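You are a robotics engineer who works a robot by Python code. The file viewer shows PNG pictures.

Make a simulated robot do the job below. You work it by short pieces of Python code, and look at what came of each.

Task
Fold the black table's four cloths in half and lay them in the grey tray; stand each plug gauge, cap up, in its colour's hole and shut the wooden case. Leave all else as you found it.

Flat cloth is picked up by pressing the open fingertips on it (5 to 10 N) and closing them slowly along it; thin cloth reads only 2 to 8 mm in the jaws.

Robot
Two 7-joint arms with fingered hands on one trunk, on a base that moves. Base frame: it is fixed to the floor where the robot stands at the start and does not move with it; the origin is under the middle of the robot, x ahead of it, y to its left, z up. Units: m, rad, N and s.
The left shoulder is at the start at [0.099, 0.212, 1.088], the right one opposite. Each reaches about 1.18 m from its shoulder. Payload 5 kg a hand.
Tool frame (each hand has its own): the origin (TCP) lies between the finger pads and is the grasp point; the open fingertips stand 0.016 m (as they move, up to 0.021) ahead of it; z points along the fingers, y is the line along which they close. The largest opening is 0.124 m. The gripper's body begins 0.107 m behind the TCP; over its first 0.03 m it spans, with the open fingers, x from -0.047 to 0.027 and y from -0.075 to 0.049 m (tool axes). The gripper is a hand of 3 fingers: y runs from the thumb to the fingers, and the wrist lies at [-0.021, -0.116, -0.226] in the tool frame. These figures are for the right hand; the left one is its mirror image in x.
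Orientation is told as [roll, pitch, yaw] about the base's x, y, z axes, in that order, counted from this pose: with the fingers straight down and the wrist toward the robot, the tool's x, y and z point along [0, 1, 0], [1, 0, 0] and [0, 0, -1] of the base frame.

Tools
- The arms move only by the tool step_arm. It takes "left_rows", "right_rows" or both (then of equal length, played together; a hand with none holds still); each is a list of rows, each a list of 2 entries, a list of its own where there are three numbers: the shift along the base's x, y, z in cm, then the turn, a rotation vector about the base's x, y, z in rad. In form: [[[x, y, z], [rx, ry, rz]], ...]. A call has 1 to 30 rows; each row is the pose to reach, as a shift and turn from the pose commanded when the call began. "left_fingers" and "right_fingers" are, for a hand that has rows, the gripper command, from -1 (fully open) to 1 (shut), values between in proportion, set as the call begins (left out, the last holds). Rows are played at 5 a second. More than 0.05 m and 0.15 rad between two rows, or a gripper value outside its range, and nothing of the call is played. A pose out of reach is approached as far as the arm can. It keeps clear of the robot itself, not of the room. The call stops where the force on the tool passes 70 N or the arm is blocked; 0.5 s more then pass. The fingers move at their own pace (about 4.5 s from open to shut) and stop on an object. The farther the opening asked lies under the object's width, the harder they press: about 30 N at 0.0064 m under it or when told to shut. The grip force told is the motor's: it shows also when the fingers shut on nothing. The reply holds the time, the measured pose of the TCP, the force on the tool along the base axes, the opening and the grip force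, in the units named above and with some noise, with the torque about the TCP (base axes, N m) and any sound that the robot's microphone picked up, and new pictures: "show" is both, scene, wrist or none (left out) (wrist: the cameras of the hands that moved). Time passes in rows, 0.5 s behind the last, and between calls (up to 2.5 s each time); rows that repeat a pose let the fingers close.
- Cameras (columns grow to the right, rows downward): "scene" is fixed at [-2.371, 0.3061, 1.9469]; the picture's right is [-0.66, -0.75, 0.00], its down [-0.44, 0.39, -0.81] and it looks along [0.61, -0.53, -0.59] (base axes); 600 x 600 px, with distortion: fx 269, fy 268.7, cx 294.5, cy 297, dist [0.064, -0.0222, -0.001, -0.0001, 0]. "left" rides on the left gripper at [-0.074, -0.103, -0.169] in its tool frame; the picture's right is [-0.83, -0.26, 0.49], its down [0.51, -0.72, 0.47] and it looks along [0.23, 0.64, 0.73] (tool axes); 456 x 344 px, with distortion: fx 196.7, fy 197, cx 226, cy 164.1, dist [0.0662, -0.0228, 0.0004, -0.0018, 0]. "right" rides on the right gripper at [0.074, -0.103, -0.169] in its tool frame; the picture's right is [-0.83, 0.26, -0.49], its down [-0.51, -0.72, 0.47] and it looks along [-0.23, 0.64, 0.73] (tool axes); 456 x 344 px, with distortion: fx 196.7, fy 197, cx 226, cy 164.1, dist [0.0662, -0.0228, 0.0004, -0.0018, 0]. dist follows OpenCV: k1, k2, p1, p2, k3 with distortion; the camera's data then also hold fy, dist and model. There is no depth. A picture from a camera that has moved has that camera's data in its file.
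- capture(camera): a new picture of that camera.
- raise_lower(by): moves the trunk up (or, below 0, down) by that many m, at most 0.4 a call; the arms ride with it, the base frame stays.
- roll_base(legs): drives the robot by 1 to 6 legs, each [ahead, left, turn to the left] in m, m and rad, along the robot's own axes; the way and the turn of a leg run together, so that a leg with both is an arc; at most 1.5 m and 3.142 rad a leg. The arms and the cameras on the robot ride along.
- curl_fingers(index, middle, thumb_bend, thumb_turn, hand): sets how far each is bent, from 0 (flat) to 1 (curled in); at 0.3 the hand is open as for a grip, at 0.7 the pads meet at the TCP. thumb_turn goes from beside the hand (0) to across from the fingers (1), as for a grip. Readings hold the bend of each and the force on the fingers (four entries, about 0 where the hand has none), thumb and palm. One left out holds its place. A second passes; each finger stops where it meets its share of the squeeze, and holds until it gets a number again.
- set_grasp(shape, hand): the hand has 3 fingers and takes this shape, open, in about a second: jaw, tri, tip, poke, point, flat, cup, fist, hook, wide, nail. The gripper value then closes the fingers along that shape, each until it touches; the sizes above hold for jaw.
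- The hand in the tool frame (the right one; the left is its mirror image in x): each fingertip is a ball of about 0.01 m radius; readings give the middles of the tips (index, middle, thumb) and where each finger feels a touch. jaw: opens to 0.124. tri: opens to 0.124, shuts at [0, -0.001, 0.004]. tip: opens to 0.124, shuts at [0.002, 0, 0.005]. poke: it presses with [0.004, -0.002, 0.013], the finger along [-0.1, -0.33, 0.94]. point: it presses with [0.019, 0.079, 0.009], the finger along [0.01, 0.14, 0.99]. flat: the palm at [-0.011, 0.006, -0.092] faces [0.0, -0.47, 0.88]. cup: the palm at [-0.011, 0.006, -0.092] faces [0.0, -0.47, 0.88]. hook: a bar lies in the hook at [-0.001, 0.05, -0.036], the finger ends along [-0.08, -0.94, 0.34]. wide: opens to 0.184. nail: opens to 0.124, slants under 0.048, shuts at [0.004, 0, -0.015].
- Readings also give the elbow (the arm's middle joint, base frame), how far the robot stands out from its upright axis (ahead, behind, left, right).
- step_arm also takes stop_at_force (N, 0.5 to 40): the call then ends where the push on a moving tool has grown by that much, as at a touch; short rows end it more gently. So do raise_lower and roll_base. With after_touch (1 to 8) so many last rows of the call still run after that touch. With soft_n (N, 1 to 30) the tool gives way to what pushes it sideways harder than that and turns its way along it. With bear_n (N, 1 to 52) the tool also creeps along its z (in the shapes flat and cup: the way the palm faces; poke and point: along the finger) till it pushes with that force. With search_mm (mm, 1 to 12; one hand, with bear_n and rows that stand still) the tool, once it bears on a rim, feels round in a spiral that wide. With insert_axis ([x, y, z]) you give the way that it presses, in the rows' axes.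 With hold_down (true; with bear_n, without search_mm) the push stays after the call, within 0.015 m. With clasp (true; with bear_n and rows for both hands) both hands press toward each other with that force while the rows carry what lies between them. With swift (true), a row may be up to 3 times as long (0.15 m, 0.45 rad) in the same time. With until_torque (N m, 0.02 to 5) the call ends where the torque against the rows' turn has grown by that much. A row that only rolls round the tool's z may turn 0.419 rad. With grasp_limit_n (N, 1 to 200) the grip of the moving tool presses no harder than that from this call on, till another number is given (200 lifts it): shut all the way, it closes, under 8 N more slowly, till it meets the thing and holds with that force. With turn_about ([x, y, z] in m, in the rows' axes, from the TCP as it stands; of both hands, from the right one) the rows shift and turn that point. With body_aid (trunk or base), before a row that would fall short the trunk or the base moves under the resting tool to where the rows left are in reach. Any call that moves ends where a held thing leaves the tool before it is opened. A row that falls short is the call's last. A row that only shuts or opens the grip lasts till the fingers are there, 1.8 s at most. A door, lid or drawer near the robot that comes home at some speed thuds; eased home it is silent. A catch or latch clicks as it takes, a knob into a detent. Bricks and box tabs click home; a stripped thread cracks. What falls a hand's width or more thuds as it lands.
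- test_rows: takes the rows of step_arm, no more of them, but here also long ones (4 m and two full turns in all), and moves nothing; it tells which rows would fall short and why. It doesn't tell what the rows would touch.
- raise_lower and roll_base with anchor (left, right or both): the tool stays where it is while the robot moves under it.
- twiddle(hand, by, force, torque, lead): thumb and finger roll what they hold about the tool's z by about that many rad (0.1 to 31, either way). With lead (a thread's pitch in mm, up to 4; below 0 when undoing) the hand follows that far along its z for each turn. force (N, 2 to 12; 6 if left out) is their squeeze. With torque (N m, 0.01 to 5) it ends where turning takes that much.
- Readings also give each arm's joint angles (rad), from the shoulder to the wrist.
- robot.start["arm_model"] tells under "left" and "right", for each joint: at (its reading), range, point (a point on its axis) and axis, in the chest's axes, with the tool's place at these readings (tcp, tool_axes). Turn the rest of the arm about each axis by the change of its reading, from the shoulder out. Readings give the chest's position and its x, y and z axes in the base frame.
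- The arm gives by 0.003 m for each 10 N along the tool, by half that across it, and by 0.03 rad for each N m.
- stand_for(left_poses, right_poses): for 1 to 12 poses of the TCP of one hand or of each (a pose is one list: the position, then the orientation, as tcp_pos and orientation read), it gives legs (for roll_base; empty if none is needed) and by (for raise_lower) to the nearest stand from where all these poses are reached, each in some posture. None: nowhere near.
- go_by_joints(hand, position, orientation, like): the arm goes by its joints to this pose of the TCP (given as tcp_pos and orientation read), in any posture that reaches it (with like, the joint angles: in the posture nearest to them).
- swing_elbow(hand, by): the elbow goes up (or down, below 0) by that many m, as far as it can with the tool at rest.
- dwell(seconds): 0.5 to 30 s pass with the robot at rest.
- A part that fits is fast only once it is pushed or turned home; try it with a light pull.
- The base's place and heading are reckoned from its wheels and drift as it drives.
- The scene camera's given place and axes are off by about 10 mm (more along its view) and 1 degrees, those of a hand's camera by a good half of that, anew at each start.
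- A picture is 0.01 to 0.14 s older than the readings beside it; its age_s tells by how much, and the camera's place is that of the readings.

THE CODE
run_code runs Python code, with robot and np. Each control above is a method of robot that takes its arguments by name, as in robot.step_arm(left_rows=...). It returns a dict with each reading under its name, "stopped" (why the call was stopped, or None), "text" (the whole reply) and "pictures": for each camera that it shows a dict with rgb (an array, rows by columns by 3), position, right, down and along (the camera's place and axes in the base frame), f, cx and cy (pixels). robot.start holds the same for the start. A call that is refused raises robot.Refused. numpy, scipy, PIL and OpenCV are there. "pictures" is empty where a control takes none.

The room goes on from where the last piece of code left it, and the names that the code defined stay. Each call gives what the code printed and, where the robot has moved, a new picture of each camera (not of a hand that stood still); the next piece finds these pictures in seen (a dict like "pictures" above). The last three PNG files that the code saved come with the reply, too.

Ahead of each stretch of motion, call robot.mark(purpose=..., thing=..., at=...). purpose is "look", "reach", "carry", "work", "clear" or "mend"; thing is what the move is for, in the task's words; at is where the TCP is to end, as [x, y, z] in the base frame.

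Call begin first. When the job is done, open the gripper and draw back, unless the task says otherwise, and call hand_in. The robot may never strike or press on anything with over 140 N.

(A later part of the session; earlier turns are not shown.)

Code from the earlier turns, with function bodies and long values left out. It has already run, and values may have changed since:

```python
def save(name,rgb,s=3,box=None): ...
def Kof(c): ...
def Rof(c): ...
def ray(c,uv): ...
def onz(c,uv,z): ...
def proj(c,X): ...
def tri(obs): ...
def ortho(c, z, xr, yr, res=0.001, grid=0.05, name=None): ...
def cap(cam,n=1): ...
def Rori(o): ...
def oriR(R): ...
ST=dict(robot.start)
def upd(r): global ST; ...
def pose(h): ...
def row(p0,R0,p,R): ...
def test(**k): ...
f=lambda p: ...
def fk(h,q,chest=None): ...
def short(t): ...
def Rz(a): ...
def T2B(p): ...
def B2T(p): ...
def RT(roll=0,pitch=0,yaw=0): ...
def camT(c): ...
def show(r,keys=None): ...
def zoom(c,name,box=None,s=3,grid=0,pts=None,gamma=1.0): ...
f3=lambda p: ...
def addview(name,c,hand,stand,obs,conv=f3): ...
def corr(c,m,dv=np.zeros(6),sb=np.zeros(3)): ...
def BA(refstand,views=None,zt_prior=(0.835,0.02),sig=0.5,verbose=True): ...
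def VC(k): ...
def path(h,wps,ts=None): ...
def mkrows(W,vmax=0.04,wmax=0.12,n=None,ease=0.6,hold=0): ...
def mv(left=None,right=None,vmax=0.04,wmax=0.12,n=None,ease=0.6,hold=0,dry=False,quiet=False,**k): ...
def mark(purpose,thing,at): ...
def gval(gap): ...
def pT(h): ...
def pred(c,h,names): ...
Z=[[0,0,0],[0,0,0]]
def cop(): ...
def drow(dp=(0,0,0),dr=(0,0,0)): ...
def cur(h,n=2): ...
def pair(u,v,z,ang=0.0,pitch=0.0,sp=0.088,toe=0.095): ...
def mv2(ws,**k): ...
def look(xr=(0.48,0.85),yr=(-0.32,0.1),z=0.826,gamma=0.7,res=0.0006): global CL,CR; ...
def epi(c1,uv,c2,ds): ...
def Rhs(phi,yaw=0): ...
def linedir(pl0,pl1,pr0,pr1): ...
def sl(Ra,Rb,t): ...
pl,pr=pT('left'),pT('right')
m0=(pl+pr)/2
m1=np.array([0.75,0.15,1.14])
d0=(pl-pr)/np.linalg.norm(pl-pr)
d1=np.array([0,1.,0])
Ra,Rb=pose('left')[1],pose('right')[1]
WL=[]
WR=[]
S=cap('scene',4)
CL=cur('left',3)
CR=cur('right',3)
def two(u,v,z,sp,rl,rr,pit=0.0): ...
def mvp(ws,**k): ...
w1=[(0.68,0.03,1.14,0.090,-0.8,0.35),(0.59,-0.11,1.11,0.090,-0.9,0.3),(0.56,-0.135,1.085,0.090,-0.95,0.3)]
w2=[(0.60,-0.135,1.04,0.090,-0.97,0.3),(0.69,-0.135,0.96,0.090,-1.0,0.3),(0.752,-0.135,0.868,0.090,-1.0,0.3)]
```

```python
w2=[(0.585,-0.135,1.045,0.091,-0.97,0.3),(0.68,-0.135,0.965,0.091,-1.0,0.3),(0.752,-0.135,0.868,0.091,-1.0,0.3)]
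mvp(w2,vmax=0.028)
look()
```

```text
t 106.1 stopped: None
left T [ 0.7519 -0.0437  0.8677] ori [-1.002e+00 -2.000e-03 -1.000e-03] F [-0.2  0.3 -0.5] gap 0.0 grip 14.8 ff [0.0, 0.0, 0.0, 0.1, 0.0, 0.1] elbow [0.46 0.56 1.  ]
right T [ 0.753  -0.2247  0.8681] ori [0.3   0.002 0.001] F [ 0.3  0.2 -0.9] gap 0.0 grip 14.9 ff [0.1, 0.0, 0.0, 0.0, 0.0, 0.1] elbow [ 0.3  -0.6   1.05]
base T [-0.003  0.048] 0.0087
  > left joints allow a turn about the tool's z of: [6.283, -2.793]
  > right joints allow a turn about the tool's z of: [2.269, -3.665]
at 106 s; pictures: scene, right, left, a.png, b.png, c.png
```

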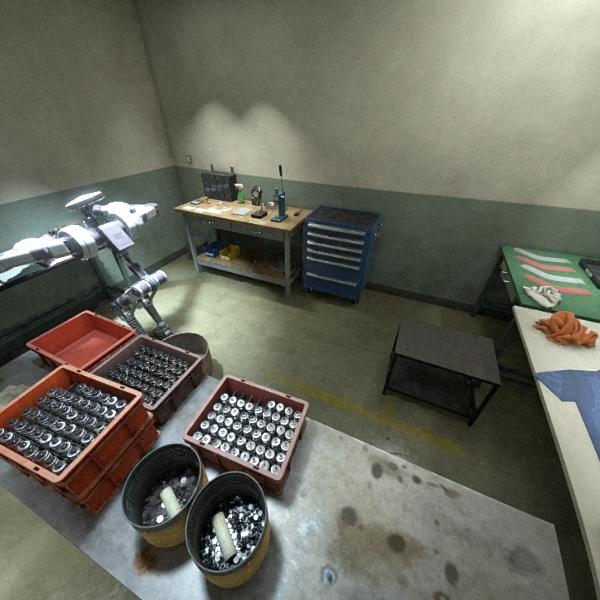

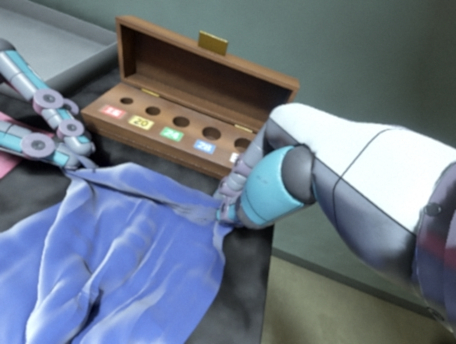

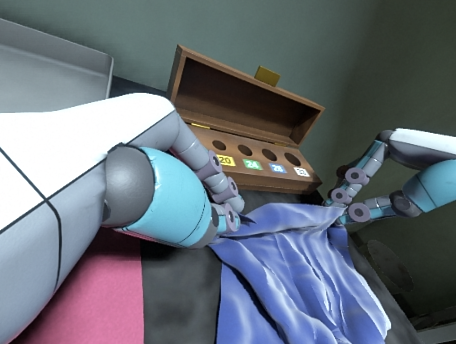

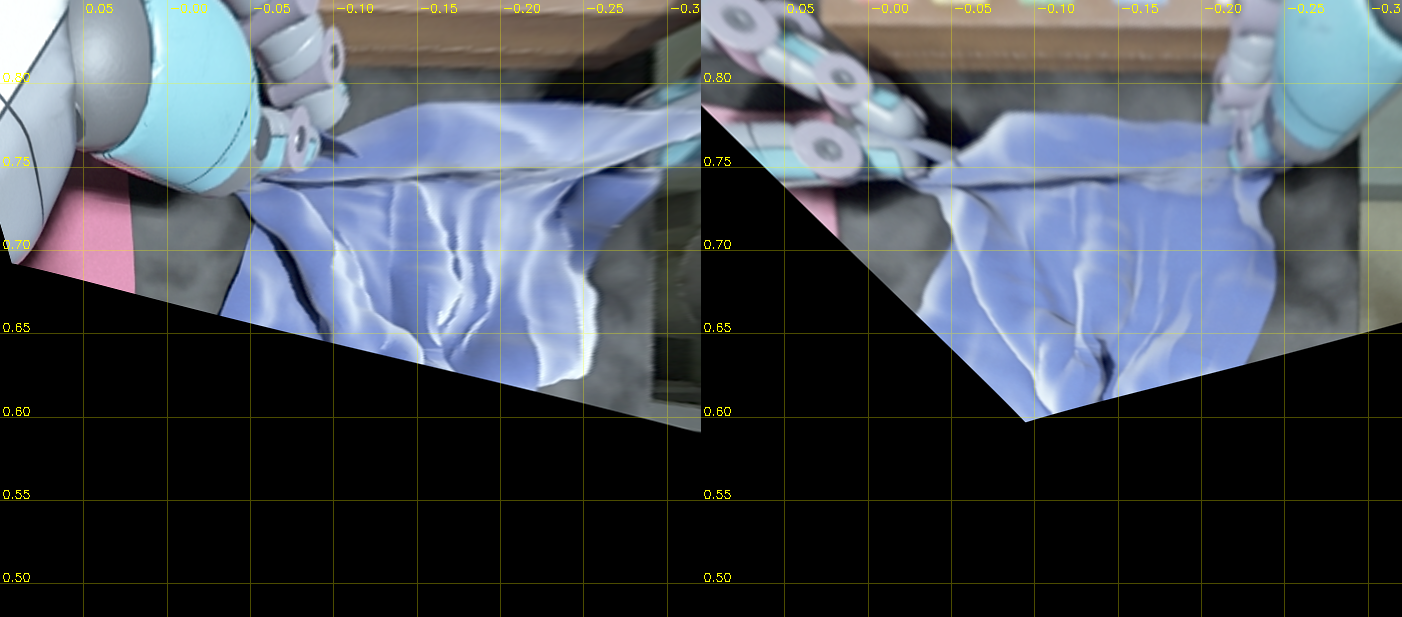

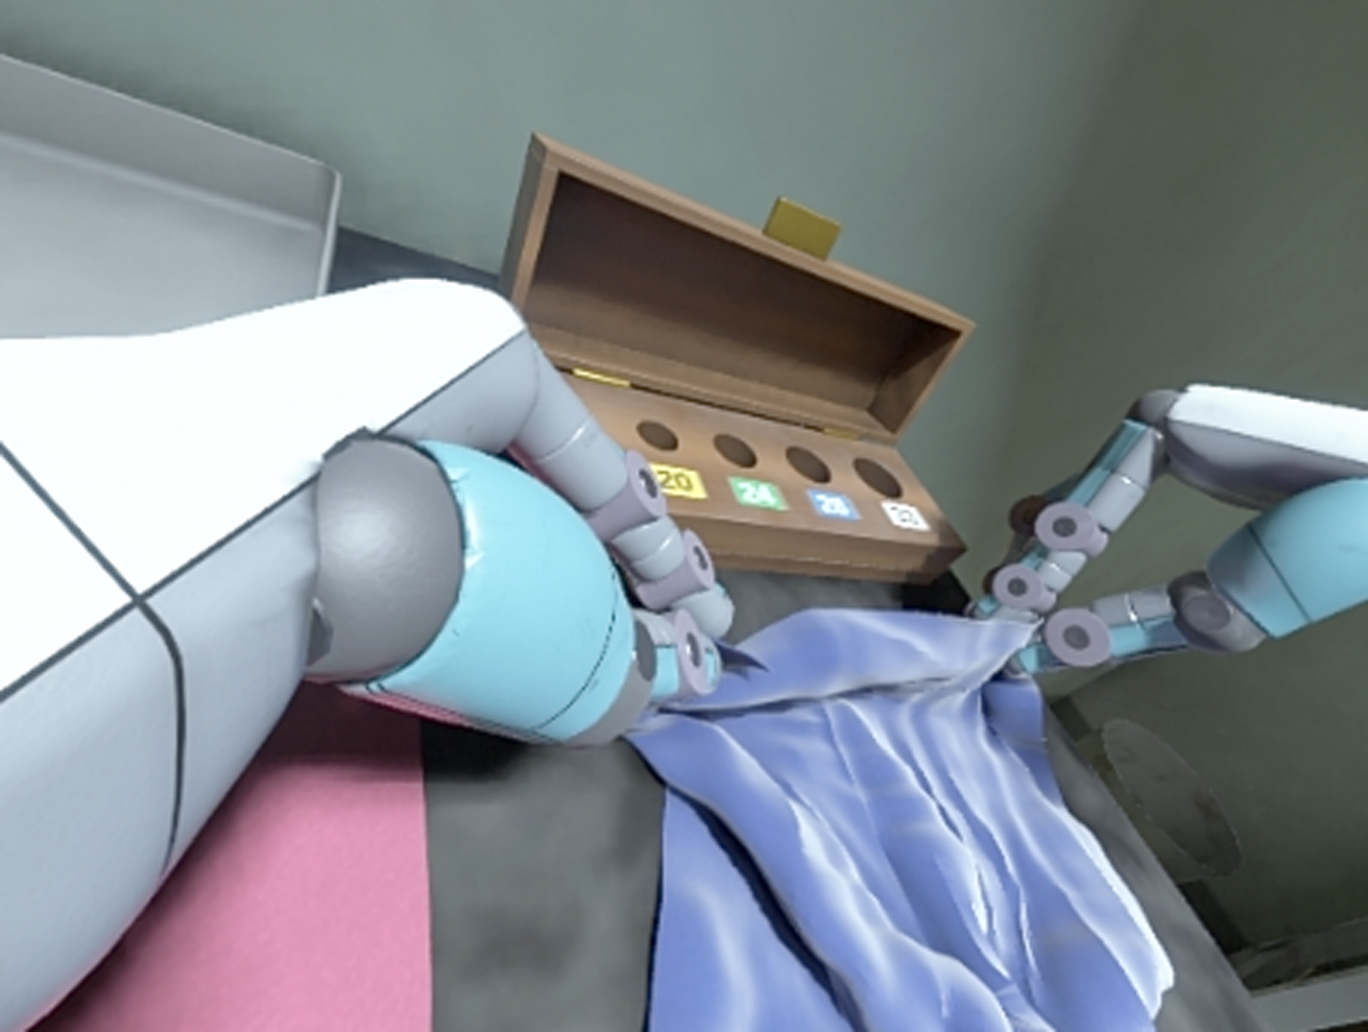

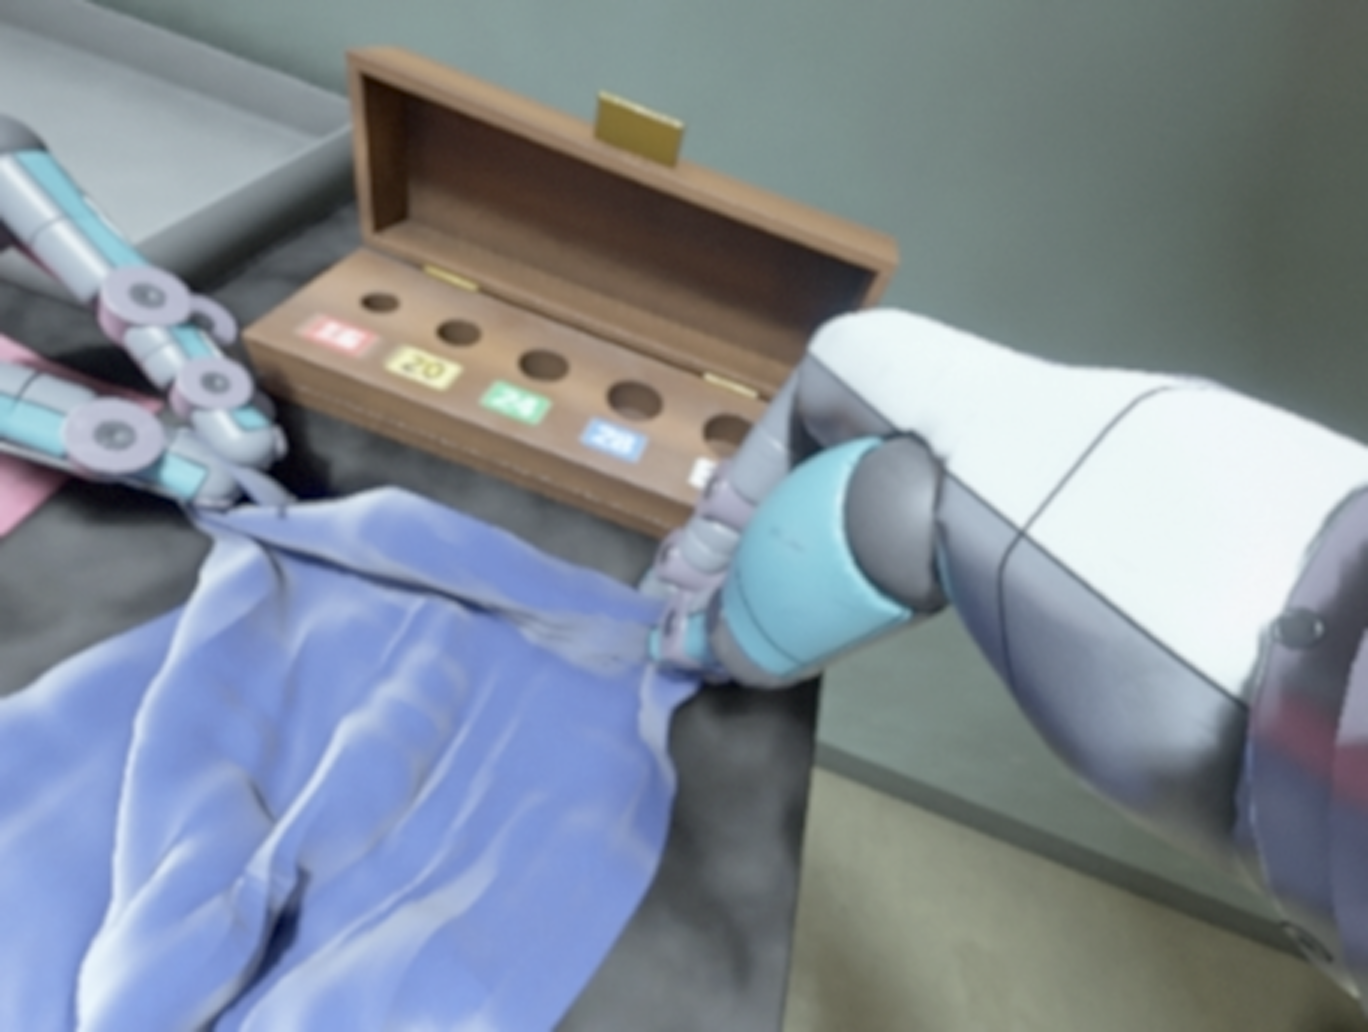

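```python
mark('mend','blue cloth',(0.65,-0.03,0.96))
r=robot.step_arm(left_rows=[Z],right_rows=[Z],left_fingers=gval(0.04),right_fingers=gval(0.04)); upd(r)
mv(left=[((0.745,-0.005,0.90),RT(-0.9,0,0)),((0.64,-0.02,0.97),RT(0,0,-0.15))],right=[((0.745,-0.24,0.91),RT(0.3,0,0)),((0.64,-0.235,0.97),RT(0,0,0.15))],vmax=0.03)
look()
```

```text
t 110.9 stopped: None
left T [ 0.6402 -0.0214  0.9701] ori [ 0.     0.004 -0.146] F [0.3 0.2 0.1] gap 0.0387 grip 0.0 ff [0.0, 0.0, 0.1, 0.0, 0.1, 0.0] elbow [0.5  0.45 1.27]
right T [ 0.6395 -0.2353  0.9698] ori [ 0.007 -0.002  0.145] F [ 0.3  0.3 -0.5] gap 0.0406 grip 0.0 ff [0.1, 0.0, 0.1, 0.0, 0.0, 0.0] elbow [ 0.26 -0.61  1.09]
base T [-0.003  0.048] 0.0087
  > left joints allow a turn about the tool's z of: [4.189, -1.92]
  > right joints allow a turn about the tool's z of: [2.094, -3.665]
at 111 s; pictures: scene, right, left, a.png, b.png, c.png
```

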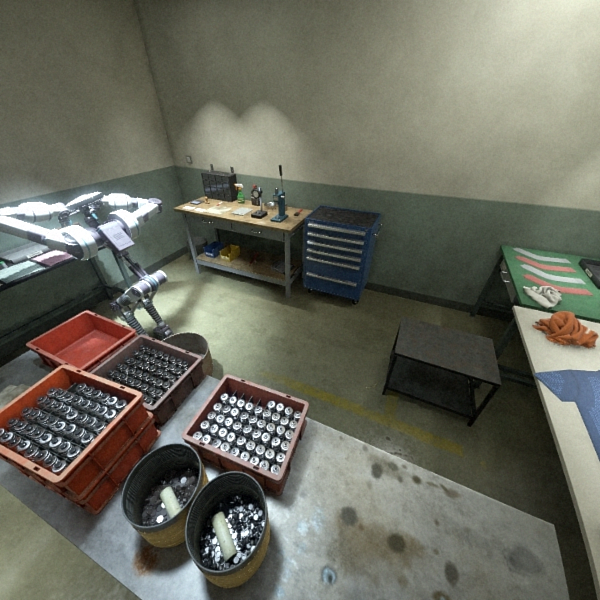

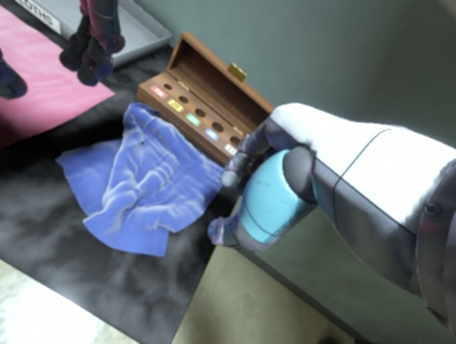

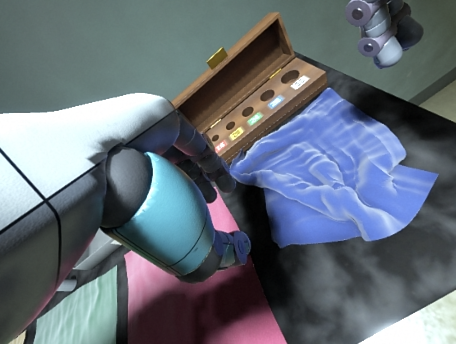

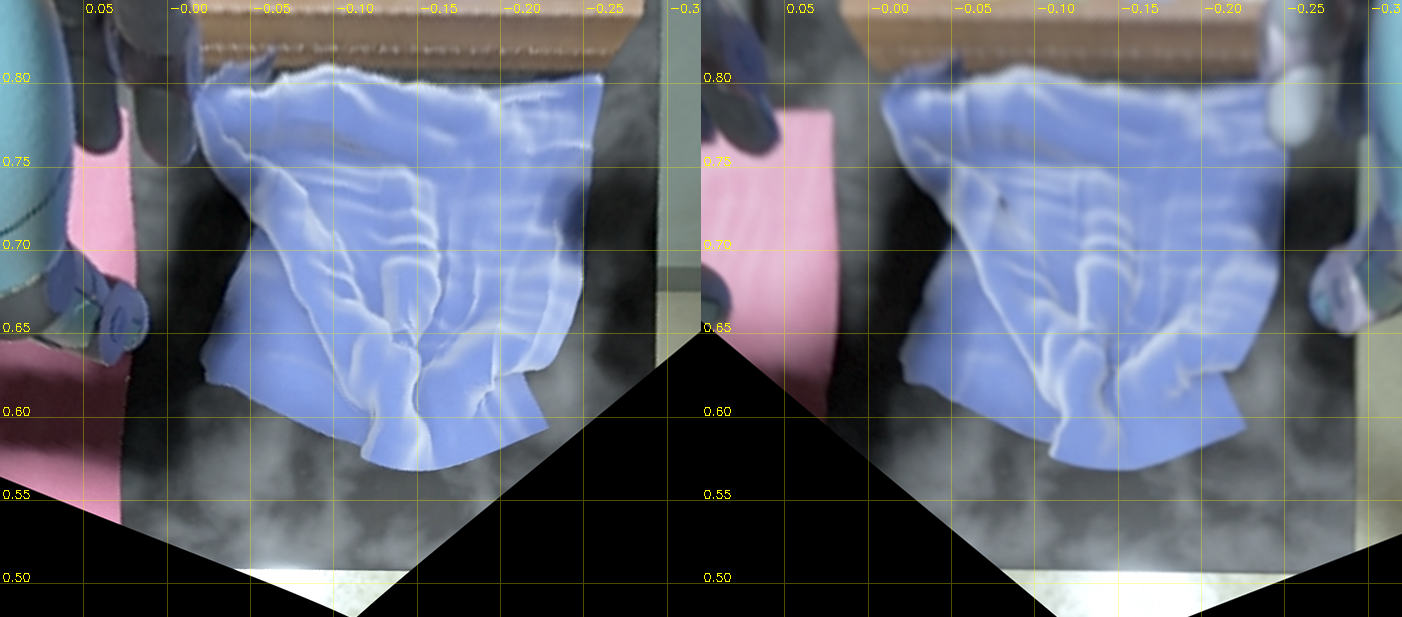

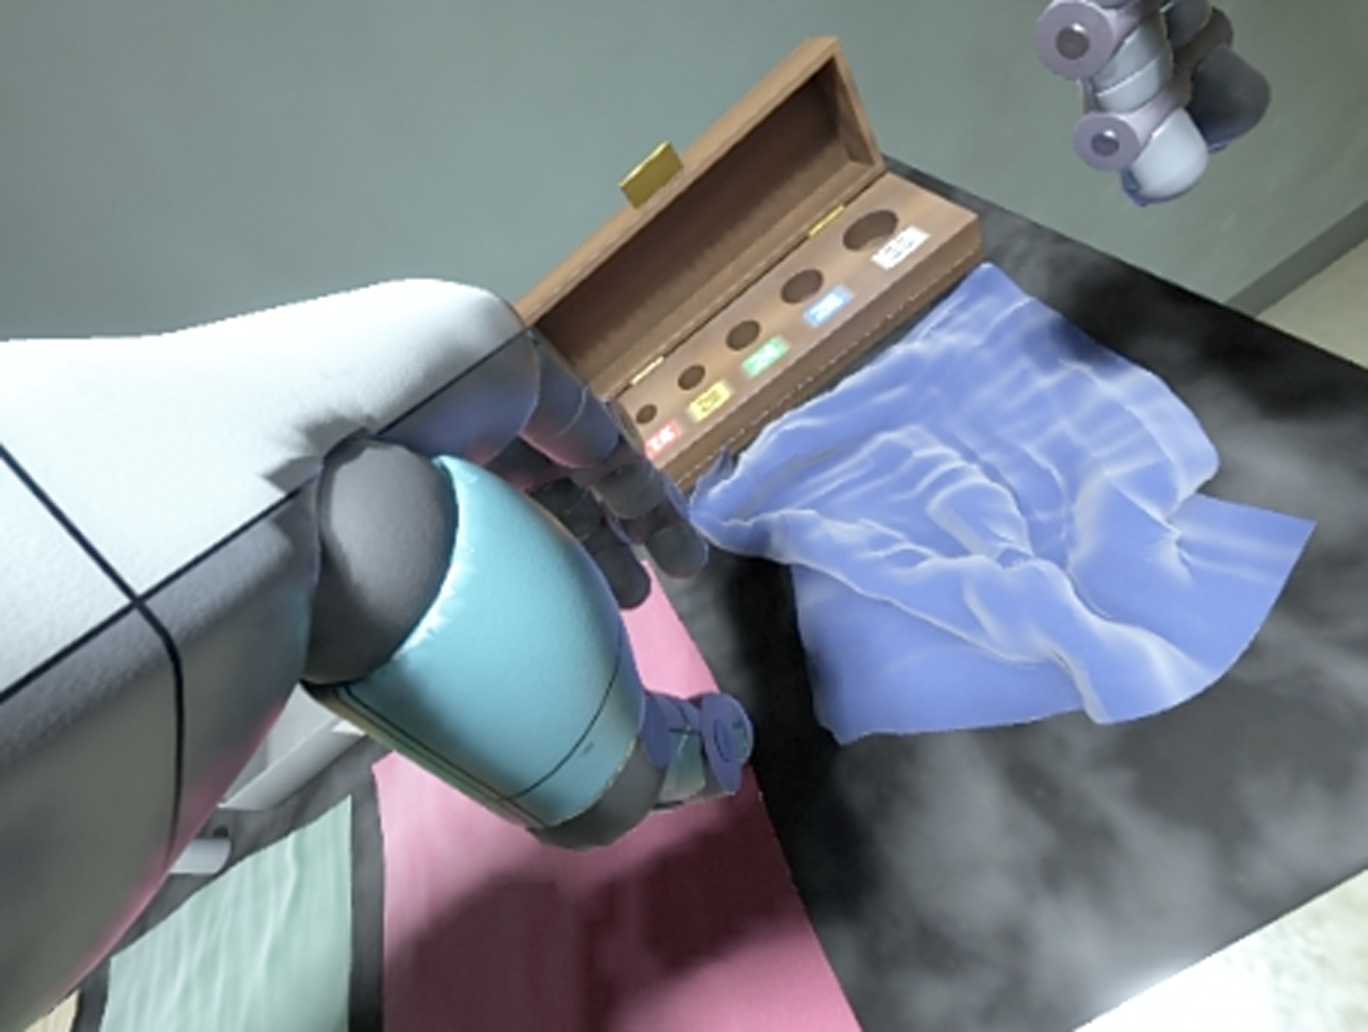

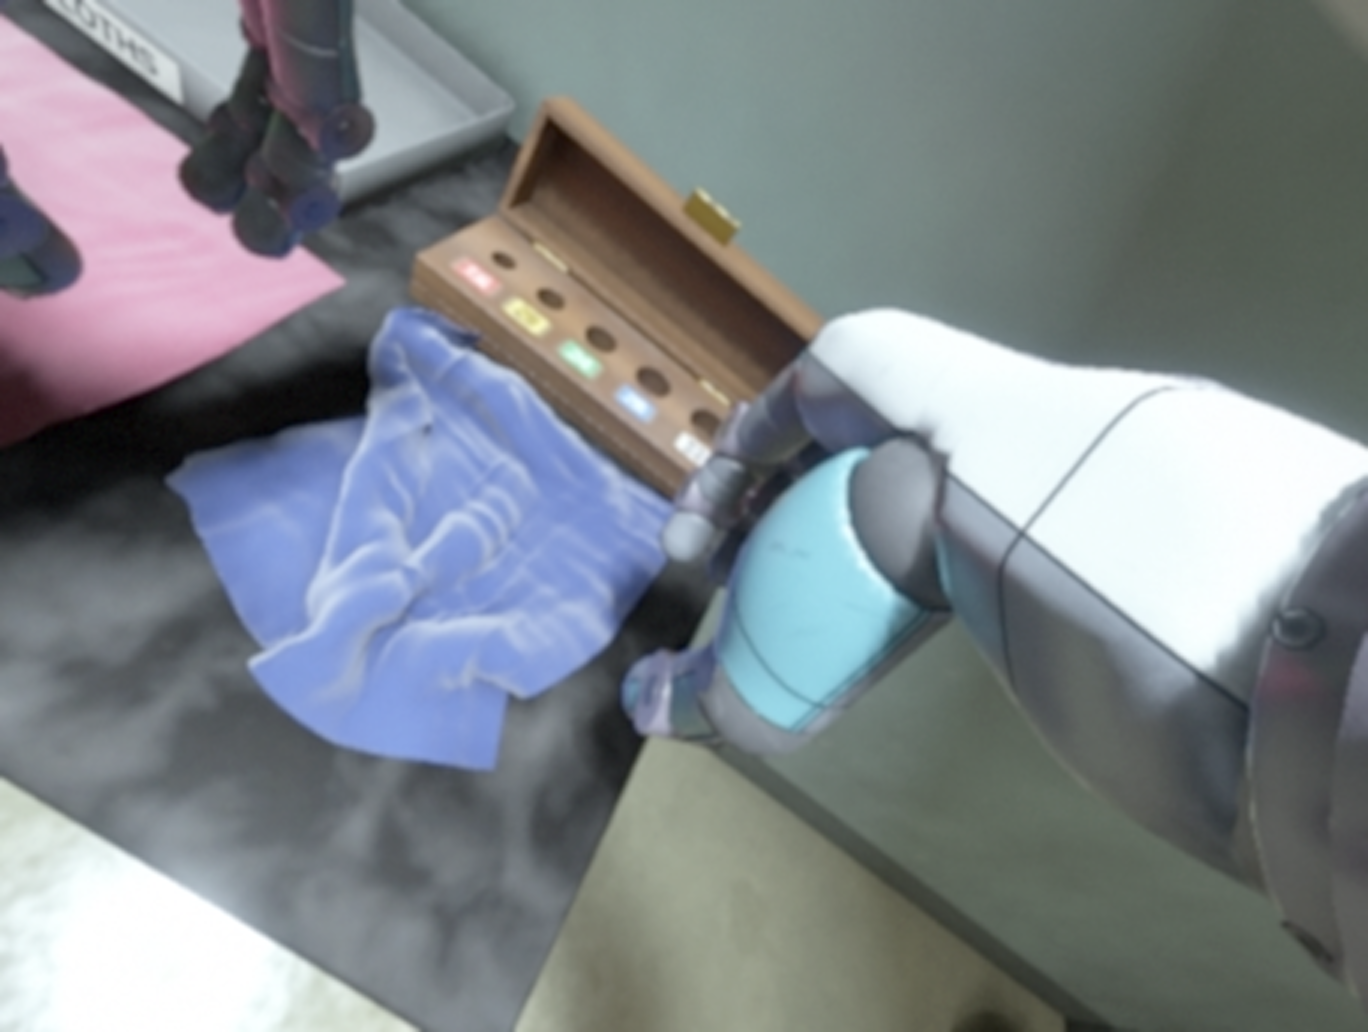

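```python
mark('mend','blue cloth',(0.534,-0.024,0.842))
RL_,RR_=RT(0,0.08,-0.2),RT(0,0.08,0.2)
mv(left=[((0.615,-0.045,0.88),RL_),((0.615,-0.045,0.848),RL_)],right=[((0.576,-0.203,0.88),RR_),((0.576,-0.203,0.848),RR_)],vmax=0.028,quiet=True)
r=robot.step_arm(left_rows=[Z]*5,right_rows=[Z]*5,bear_n=4); show(r)
ss=np.linspace(0,1,11)[1:]
r=robot.step_arm(left_rows=[drow((-0.078*s,0.022*s,0)) for s in ss],right_rows=[drow((-0.042*s,-0.032*s,0)) for s in ss],bear_n=4); show(r)
look()
```

```text
t 114.6 stopped: None
left T [ 0.6149 -0.0453  0.8423] ori [ 0.001  0.068 -0.197] F [ 0.7 -0.6  3.4] gap 0.039 grip 0.1 ff [0.3, 0.0, 0.0, 0.0, 0.0, 0.0] elbow [0.53 0.42 1.2 ]
right T [ 0.5757 -0.2033  0.8402] ori [-0.002  0.082  0.204] F [-0.2  0.5 -0.4] gap 0.0406 grip 0.1 ff [0.0, 0.1, 0.1, 0.0, 0.1, 0.1] elbow [ 0.25 -0.62  1.06]
base T [-0.003  0.048] 0.0087
  > left joints allow a turn about the tool's z of: [4.189, -1.571]
  > right joints allow a turn about the tool's z of: [0.873, -4.014]
t 117.1 stopped: None
left T [ 0.5369 -0.0235  0.842 ] ori [-0.     0.075 -0.195] F [ 1.7 -0.7  3. ] gap 0.0402 grip 0.0 ff [2.8, 0.1, 0.0, 0.1, 0.1, 0.0] elbow [0.53 0.43 1.2 ]
right T [ 0.5338 -0.2348  0.8392] ori [0.    0.075 0.206] F [1.4 1.9 4.8] gap 0.0406 grip 0.0 ff [4.3, 0.0, 0.1, 0.0, 0.0, 0.0] elbow [ 0.18 -0.63  1.08]
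base T [-0.003  0.048] 0.0087
  > left joints allow a turn about the tool's z of: [4.538, -1.396]
  > right joints allow a turn about the tool's z of: [0.0, -4.014]
at 117 s; pictures: scene, right, left, a.png, b.png, c.png
```

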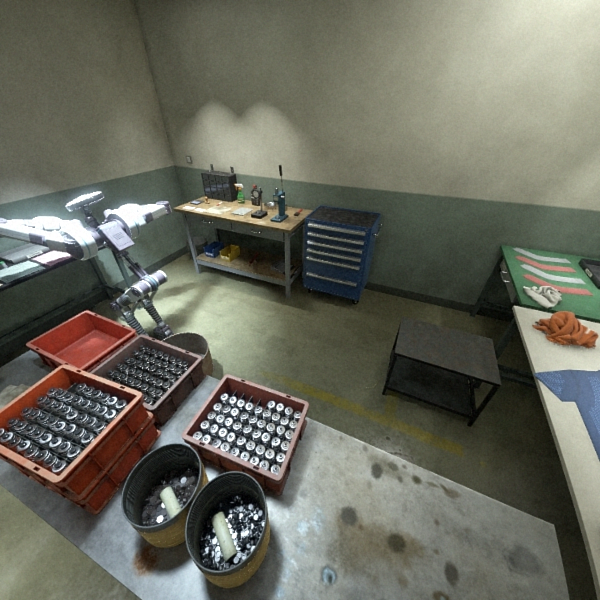

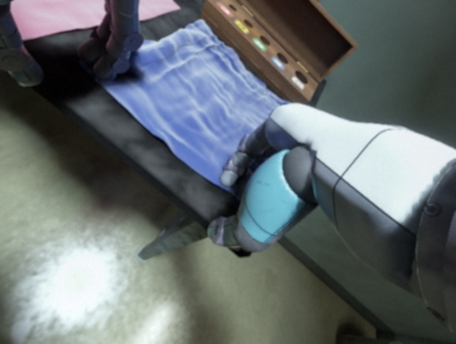

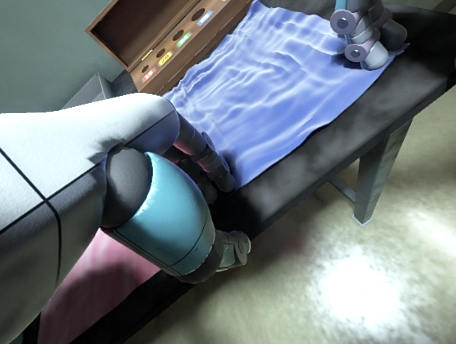

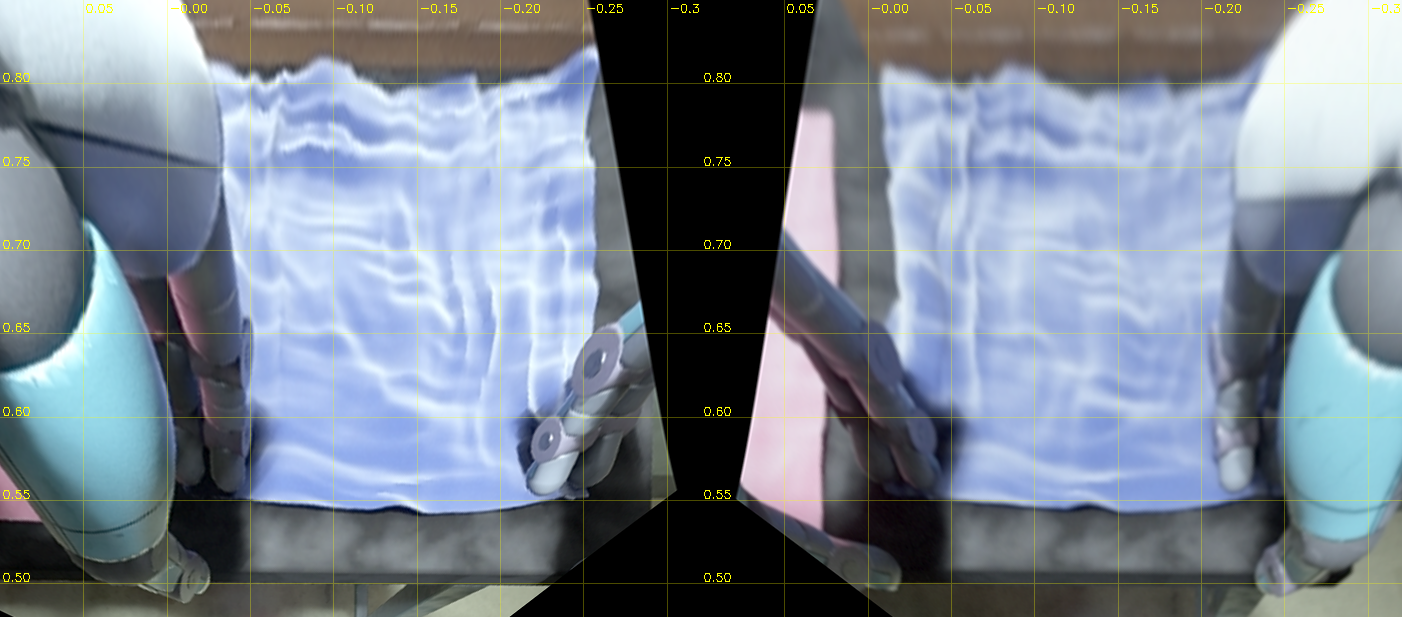

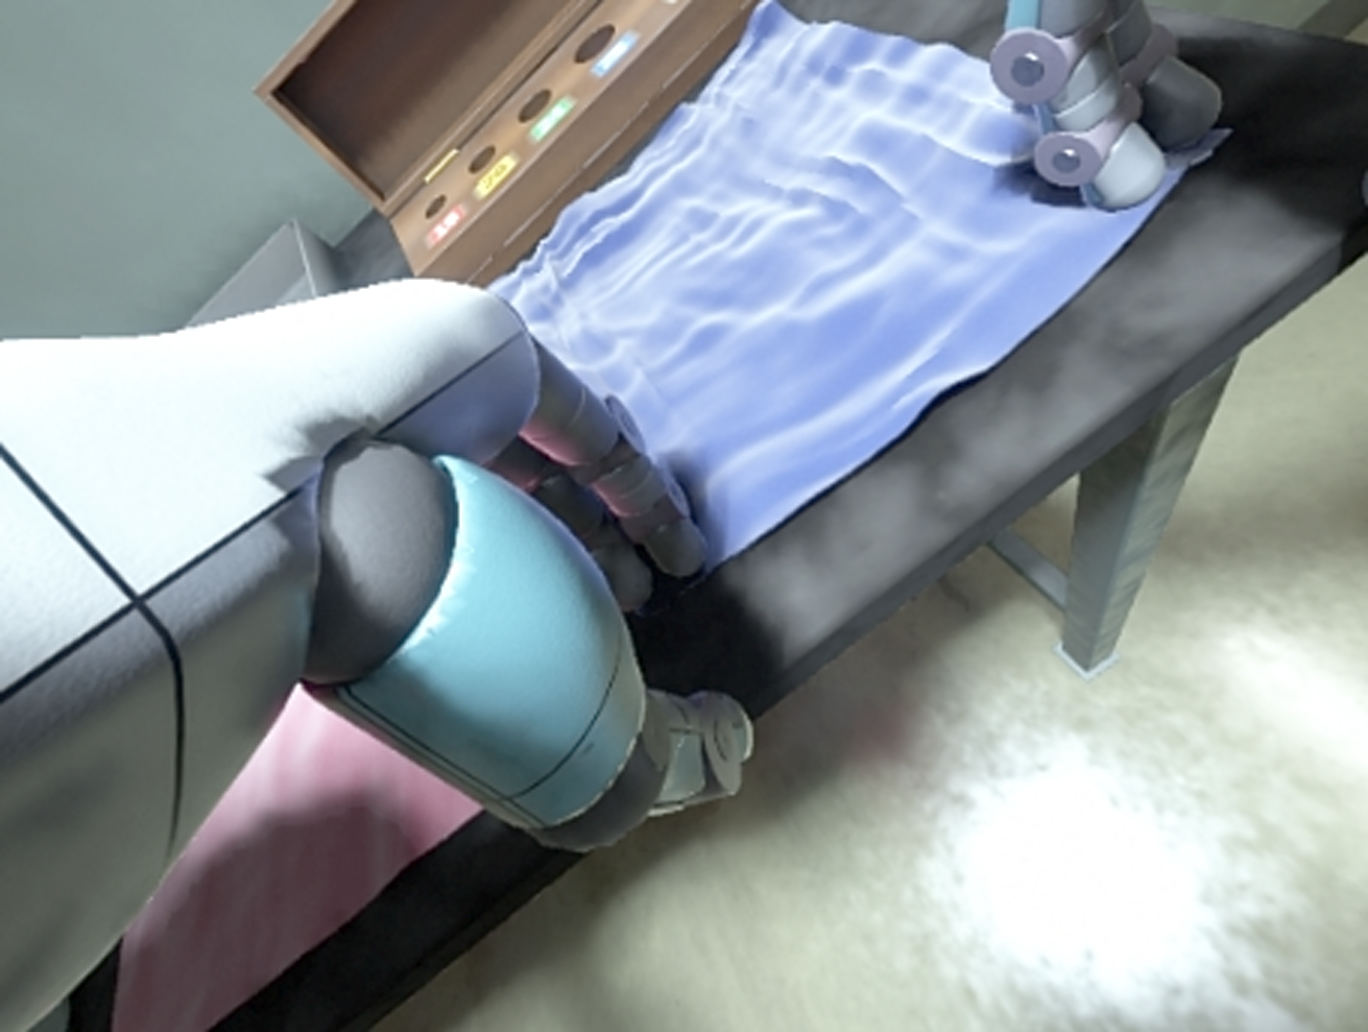

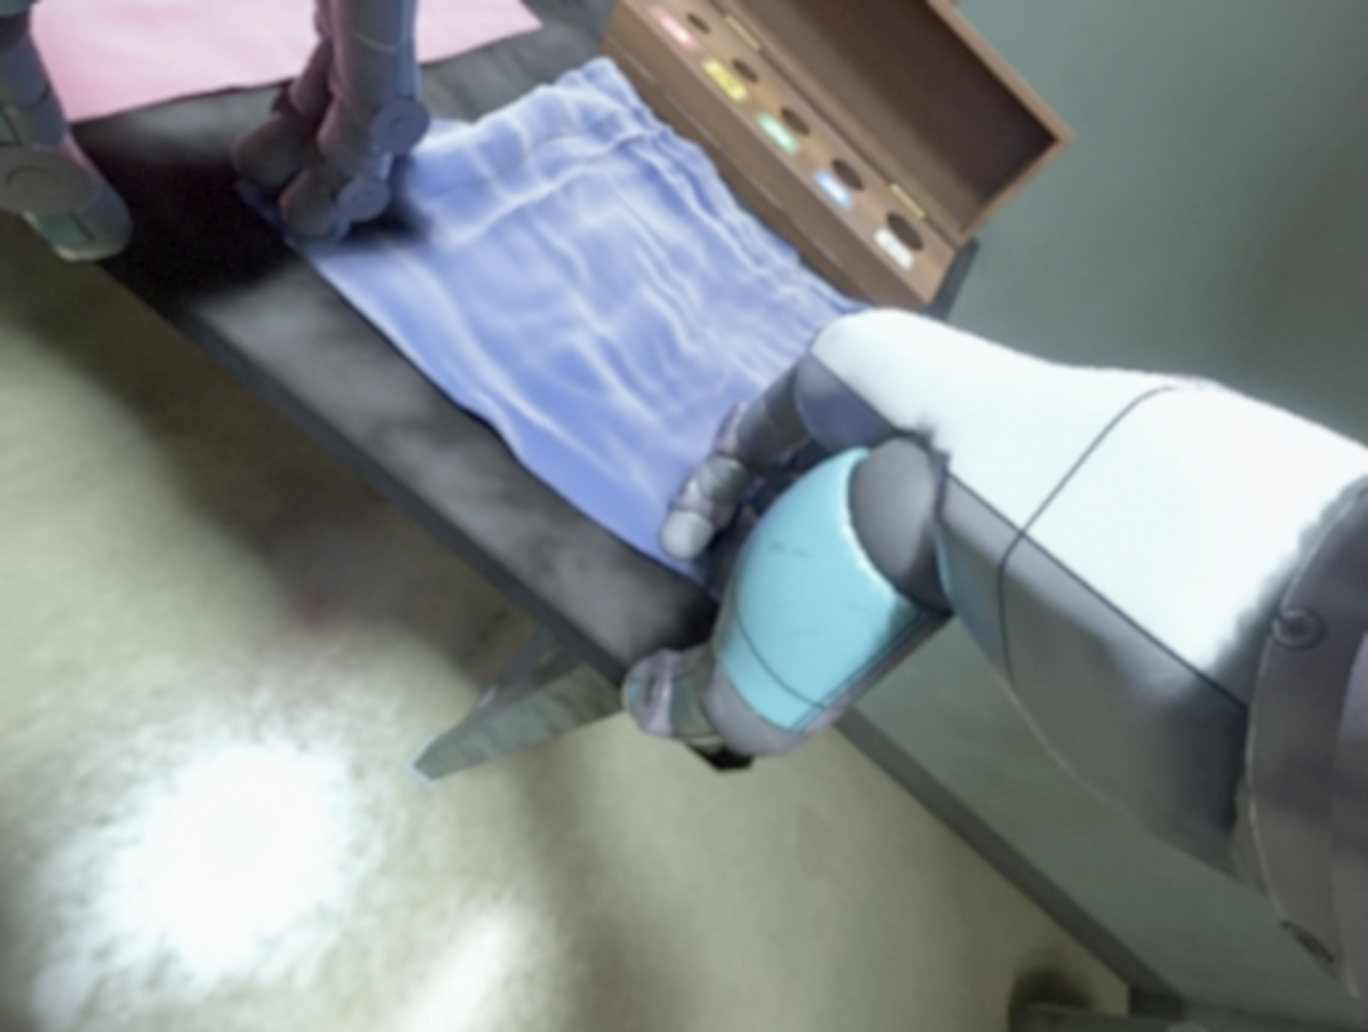

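```python
def pinchposes(u,v,z,ang=0.0,sp=0.082,toe=0.15,rl=-0.02,rr=0.015):
    d=np.array([-np.sin(ang),np.cos(ang),0])*sp; c=np.array([u,v,z])
    return (c+d,RT(rl,0,ang-toe)),(c-d,RT(rr,0,ang+toe))
mark('reach','blue cloth',(0.668,-0.05,0.84))
a=pinchposes(0.668,-0.132,0.875); b=pinchposes(0.668,-0.132,0.855)
mv(left=[((0.545,-0.025,0.868),RL_),((0.61,-0.04,0.89),a[0][1]),a[0],b[0]],right=[((0.54,-0.233,0.868),RR_),((0.61,-0.222,0.89),a[1][1]),a[1],b[1]],vmax=0.028,left_fingers=gval(0.07),right_fingers=gval(0.07))
print(ST['left_fingertips'],ST['right_fingertips'])
look()
```

```text
t 120.5 stopped: None
left T [ 0.6677 -0.0485  0.8537] ori [-0.021  0.005 -0.155] F [-0.   0.1  0. ] gap 0.0675 grip 0.0 ff [0.1, 0.0, 0.0, 0.0, 0.0, 0.0] elbow [0.54 0.42 1.19]
right T [ 0.6679 -0.2148  0.8533] ori [0.011 0.009 0.152] F [ 0.   0.3 -0.6] gap 0.0682 grip 0.0 ff [0.0, 0.1, 0.1, 0.0, 0.0, 0.0] elbow [ 0.29 -0.6   1.05]
base T [-0.003  0.048] 0.0087
  > left joints allow a turn about the tool's z of: [4.189, -2.269]
  > right joints allow a turn about the tool's z of: [2.094, -3.84]
[[-0.0089, 0.044, 0.0057], [0.0164, 0.0446, 0.0051], [0.0001, -0.0456, 0.0039]] [[0.0077, 0.0433, 0.0049], [-0.0153, 0.0451, 0.0042], [-0.0004, -0.0459, 0.0041]]
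at 120 s; pictures: scene, right, left, a.png, b.png, c.png
```

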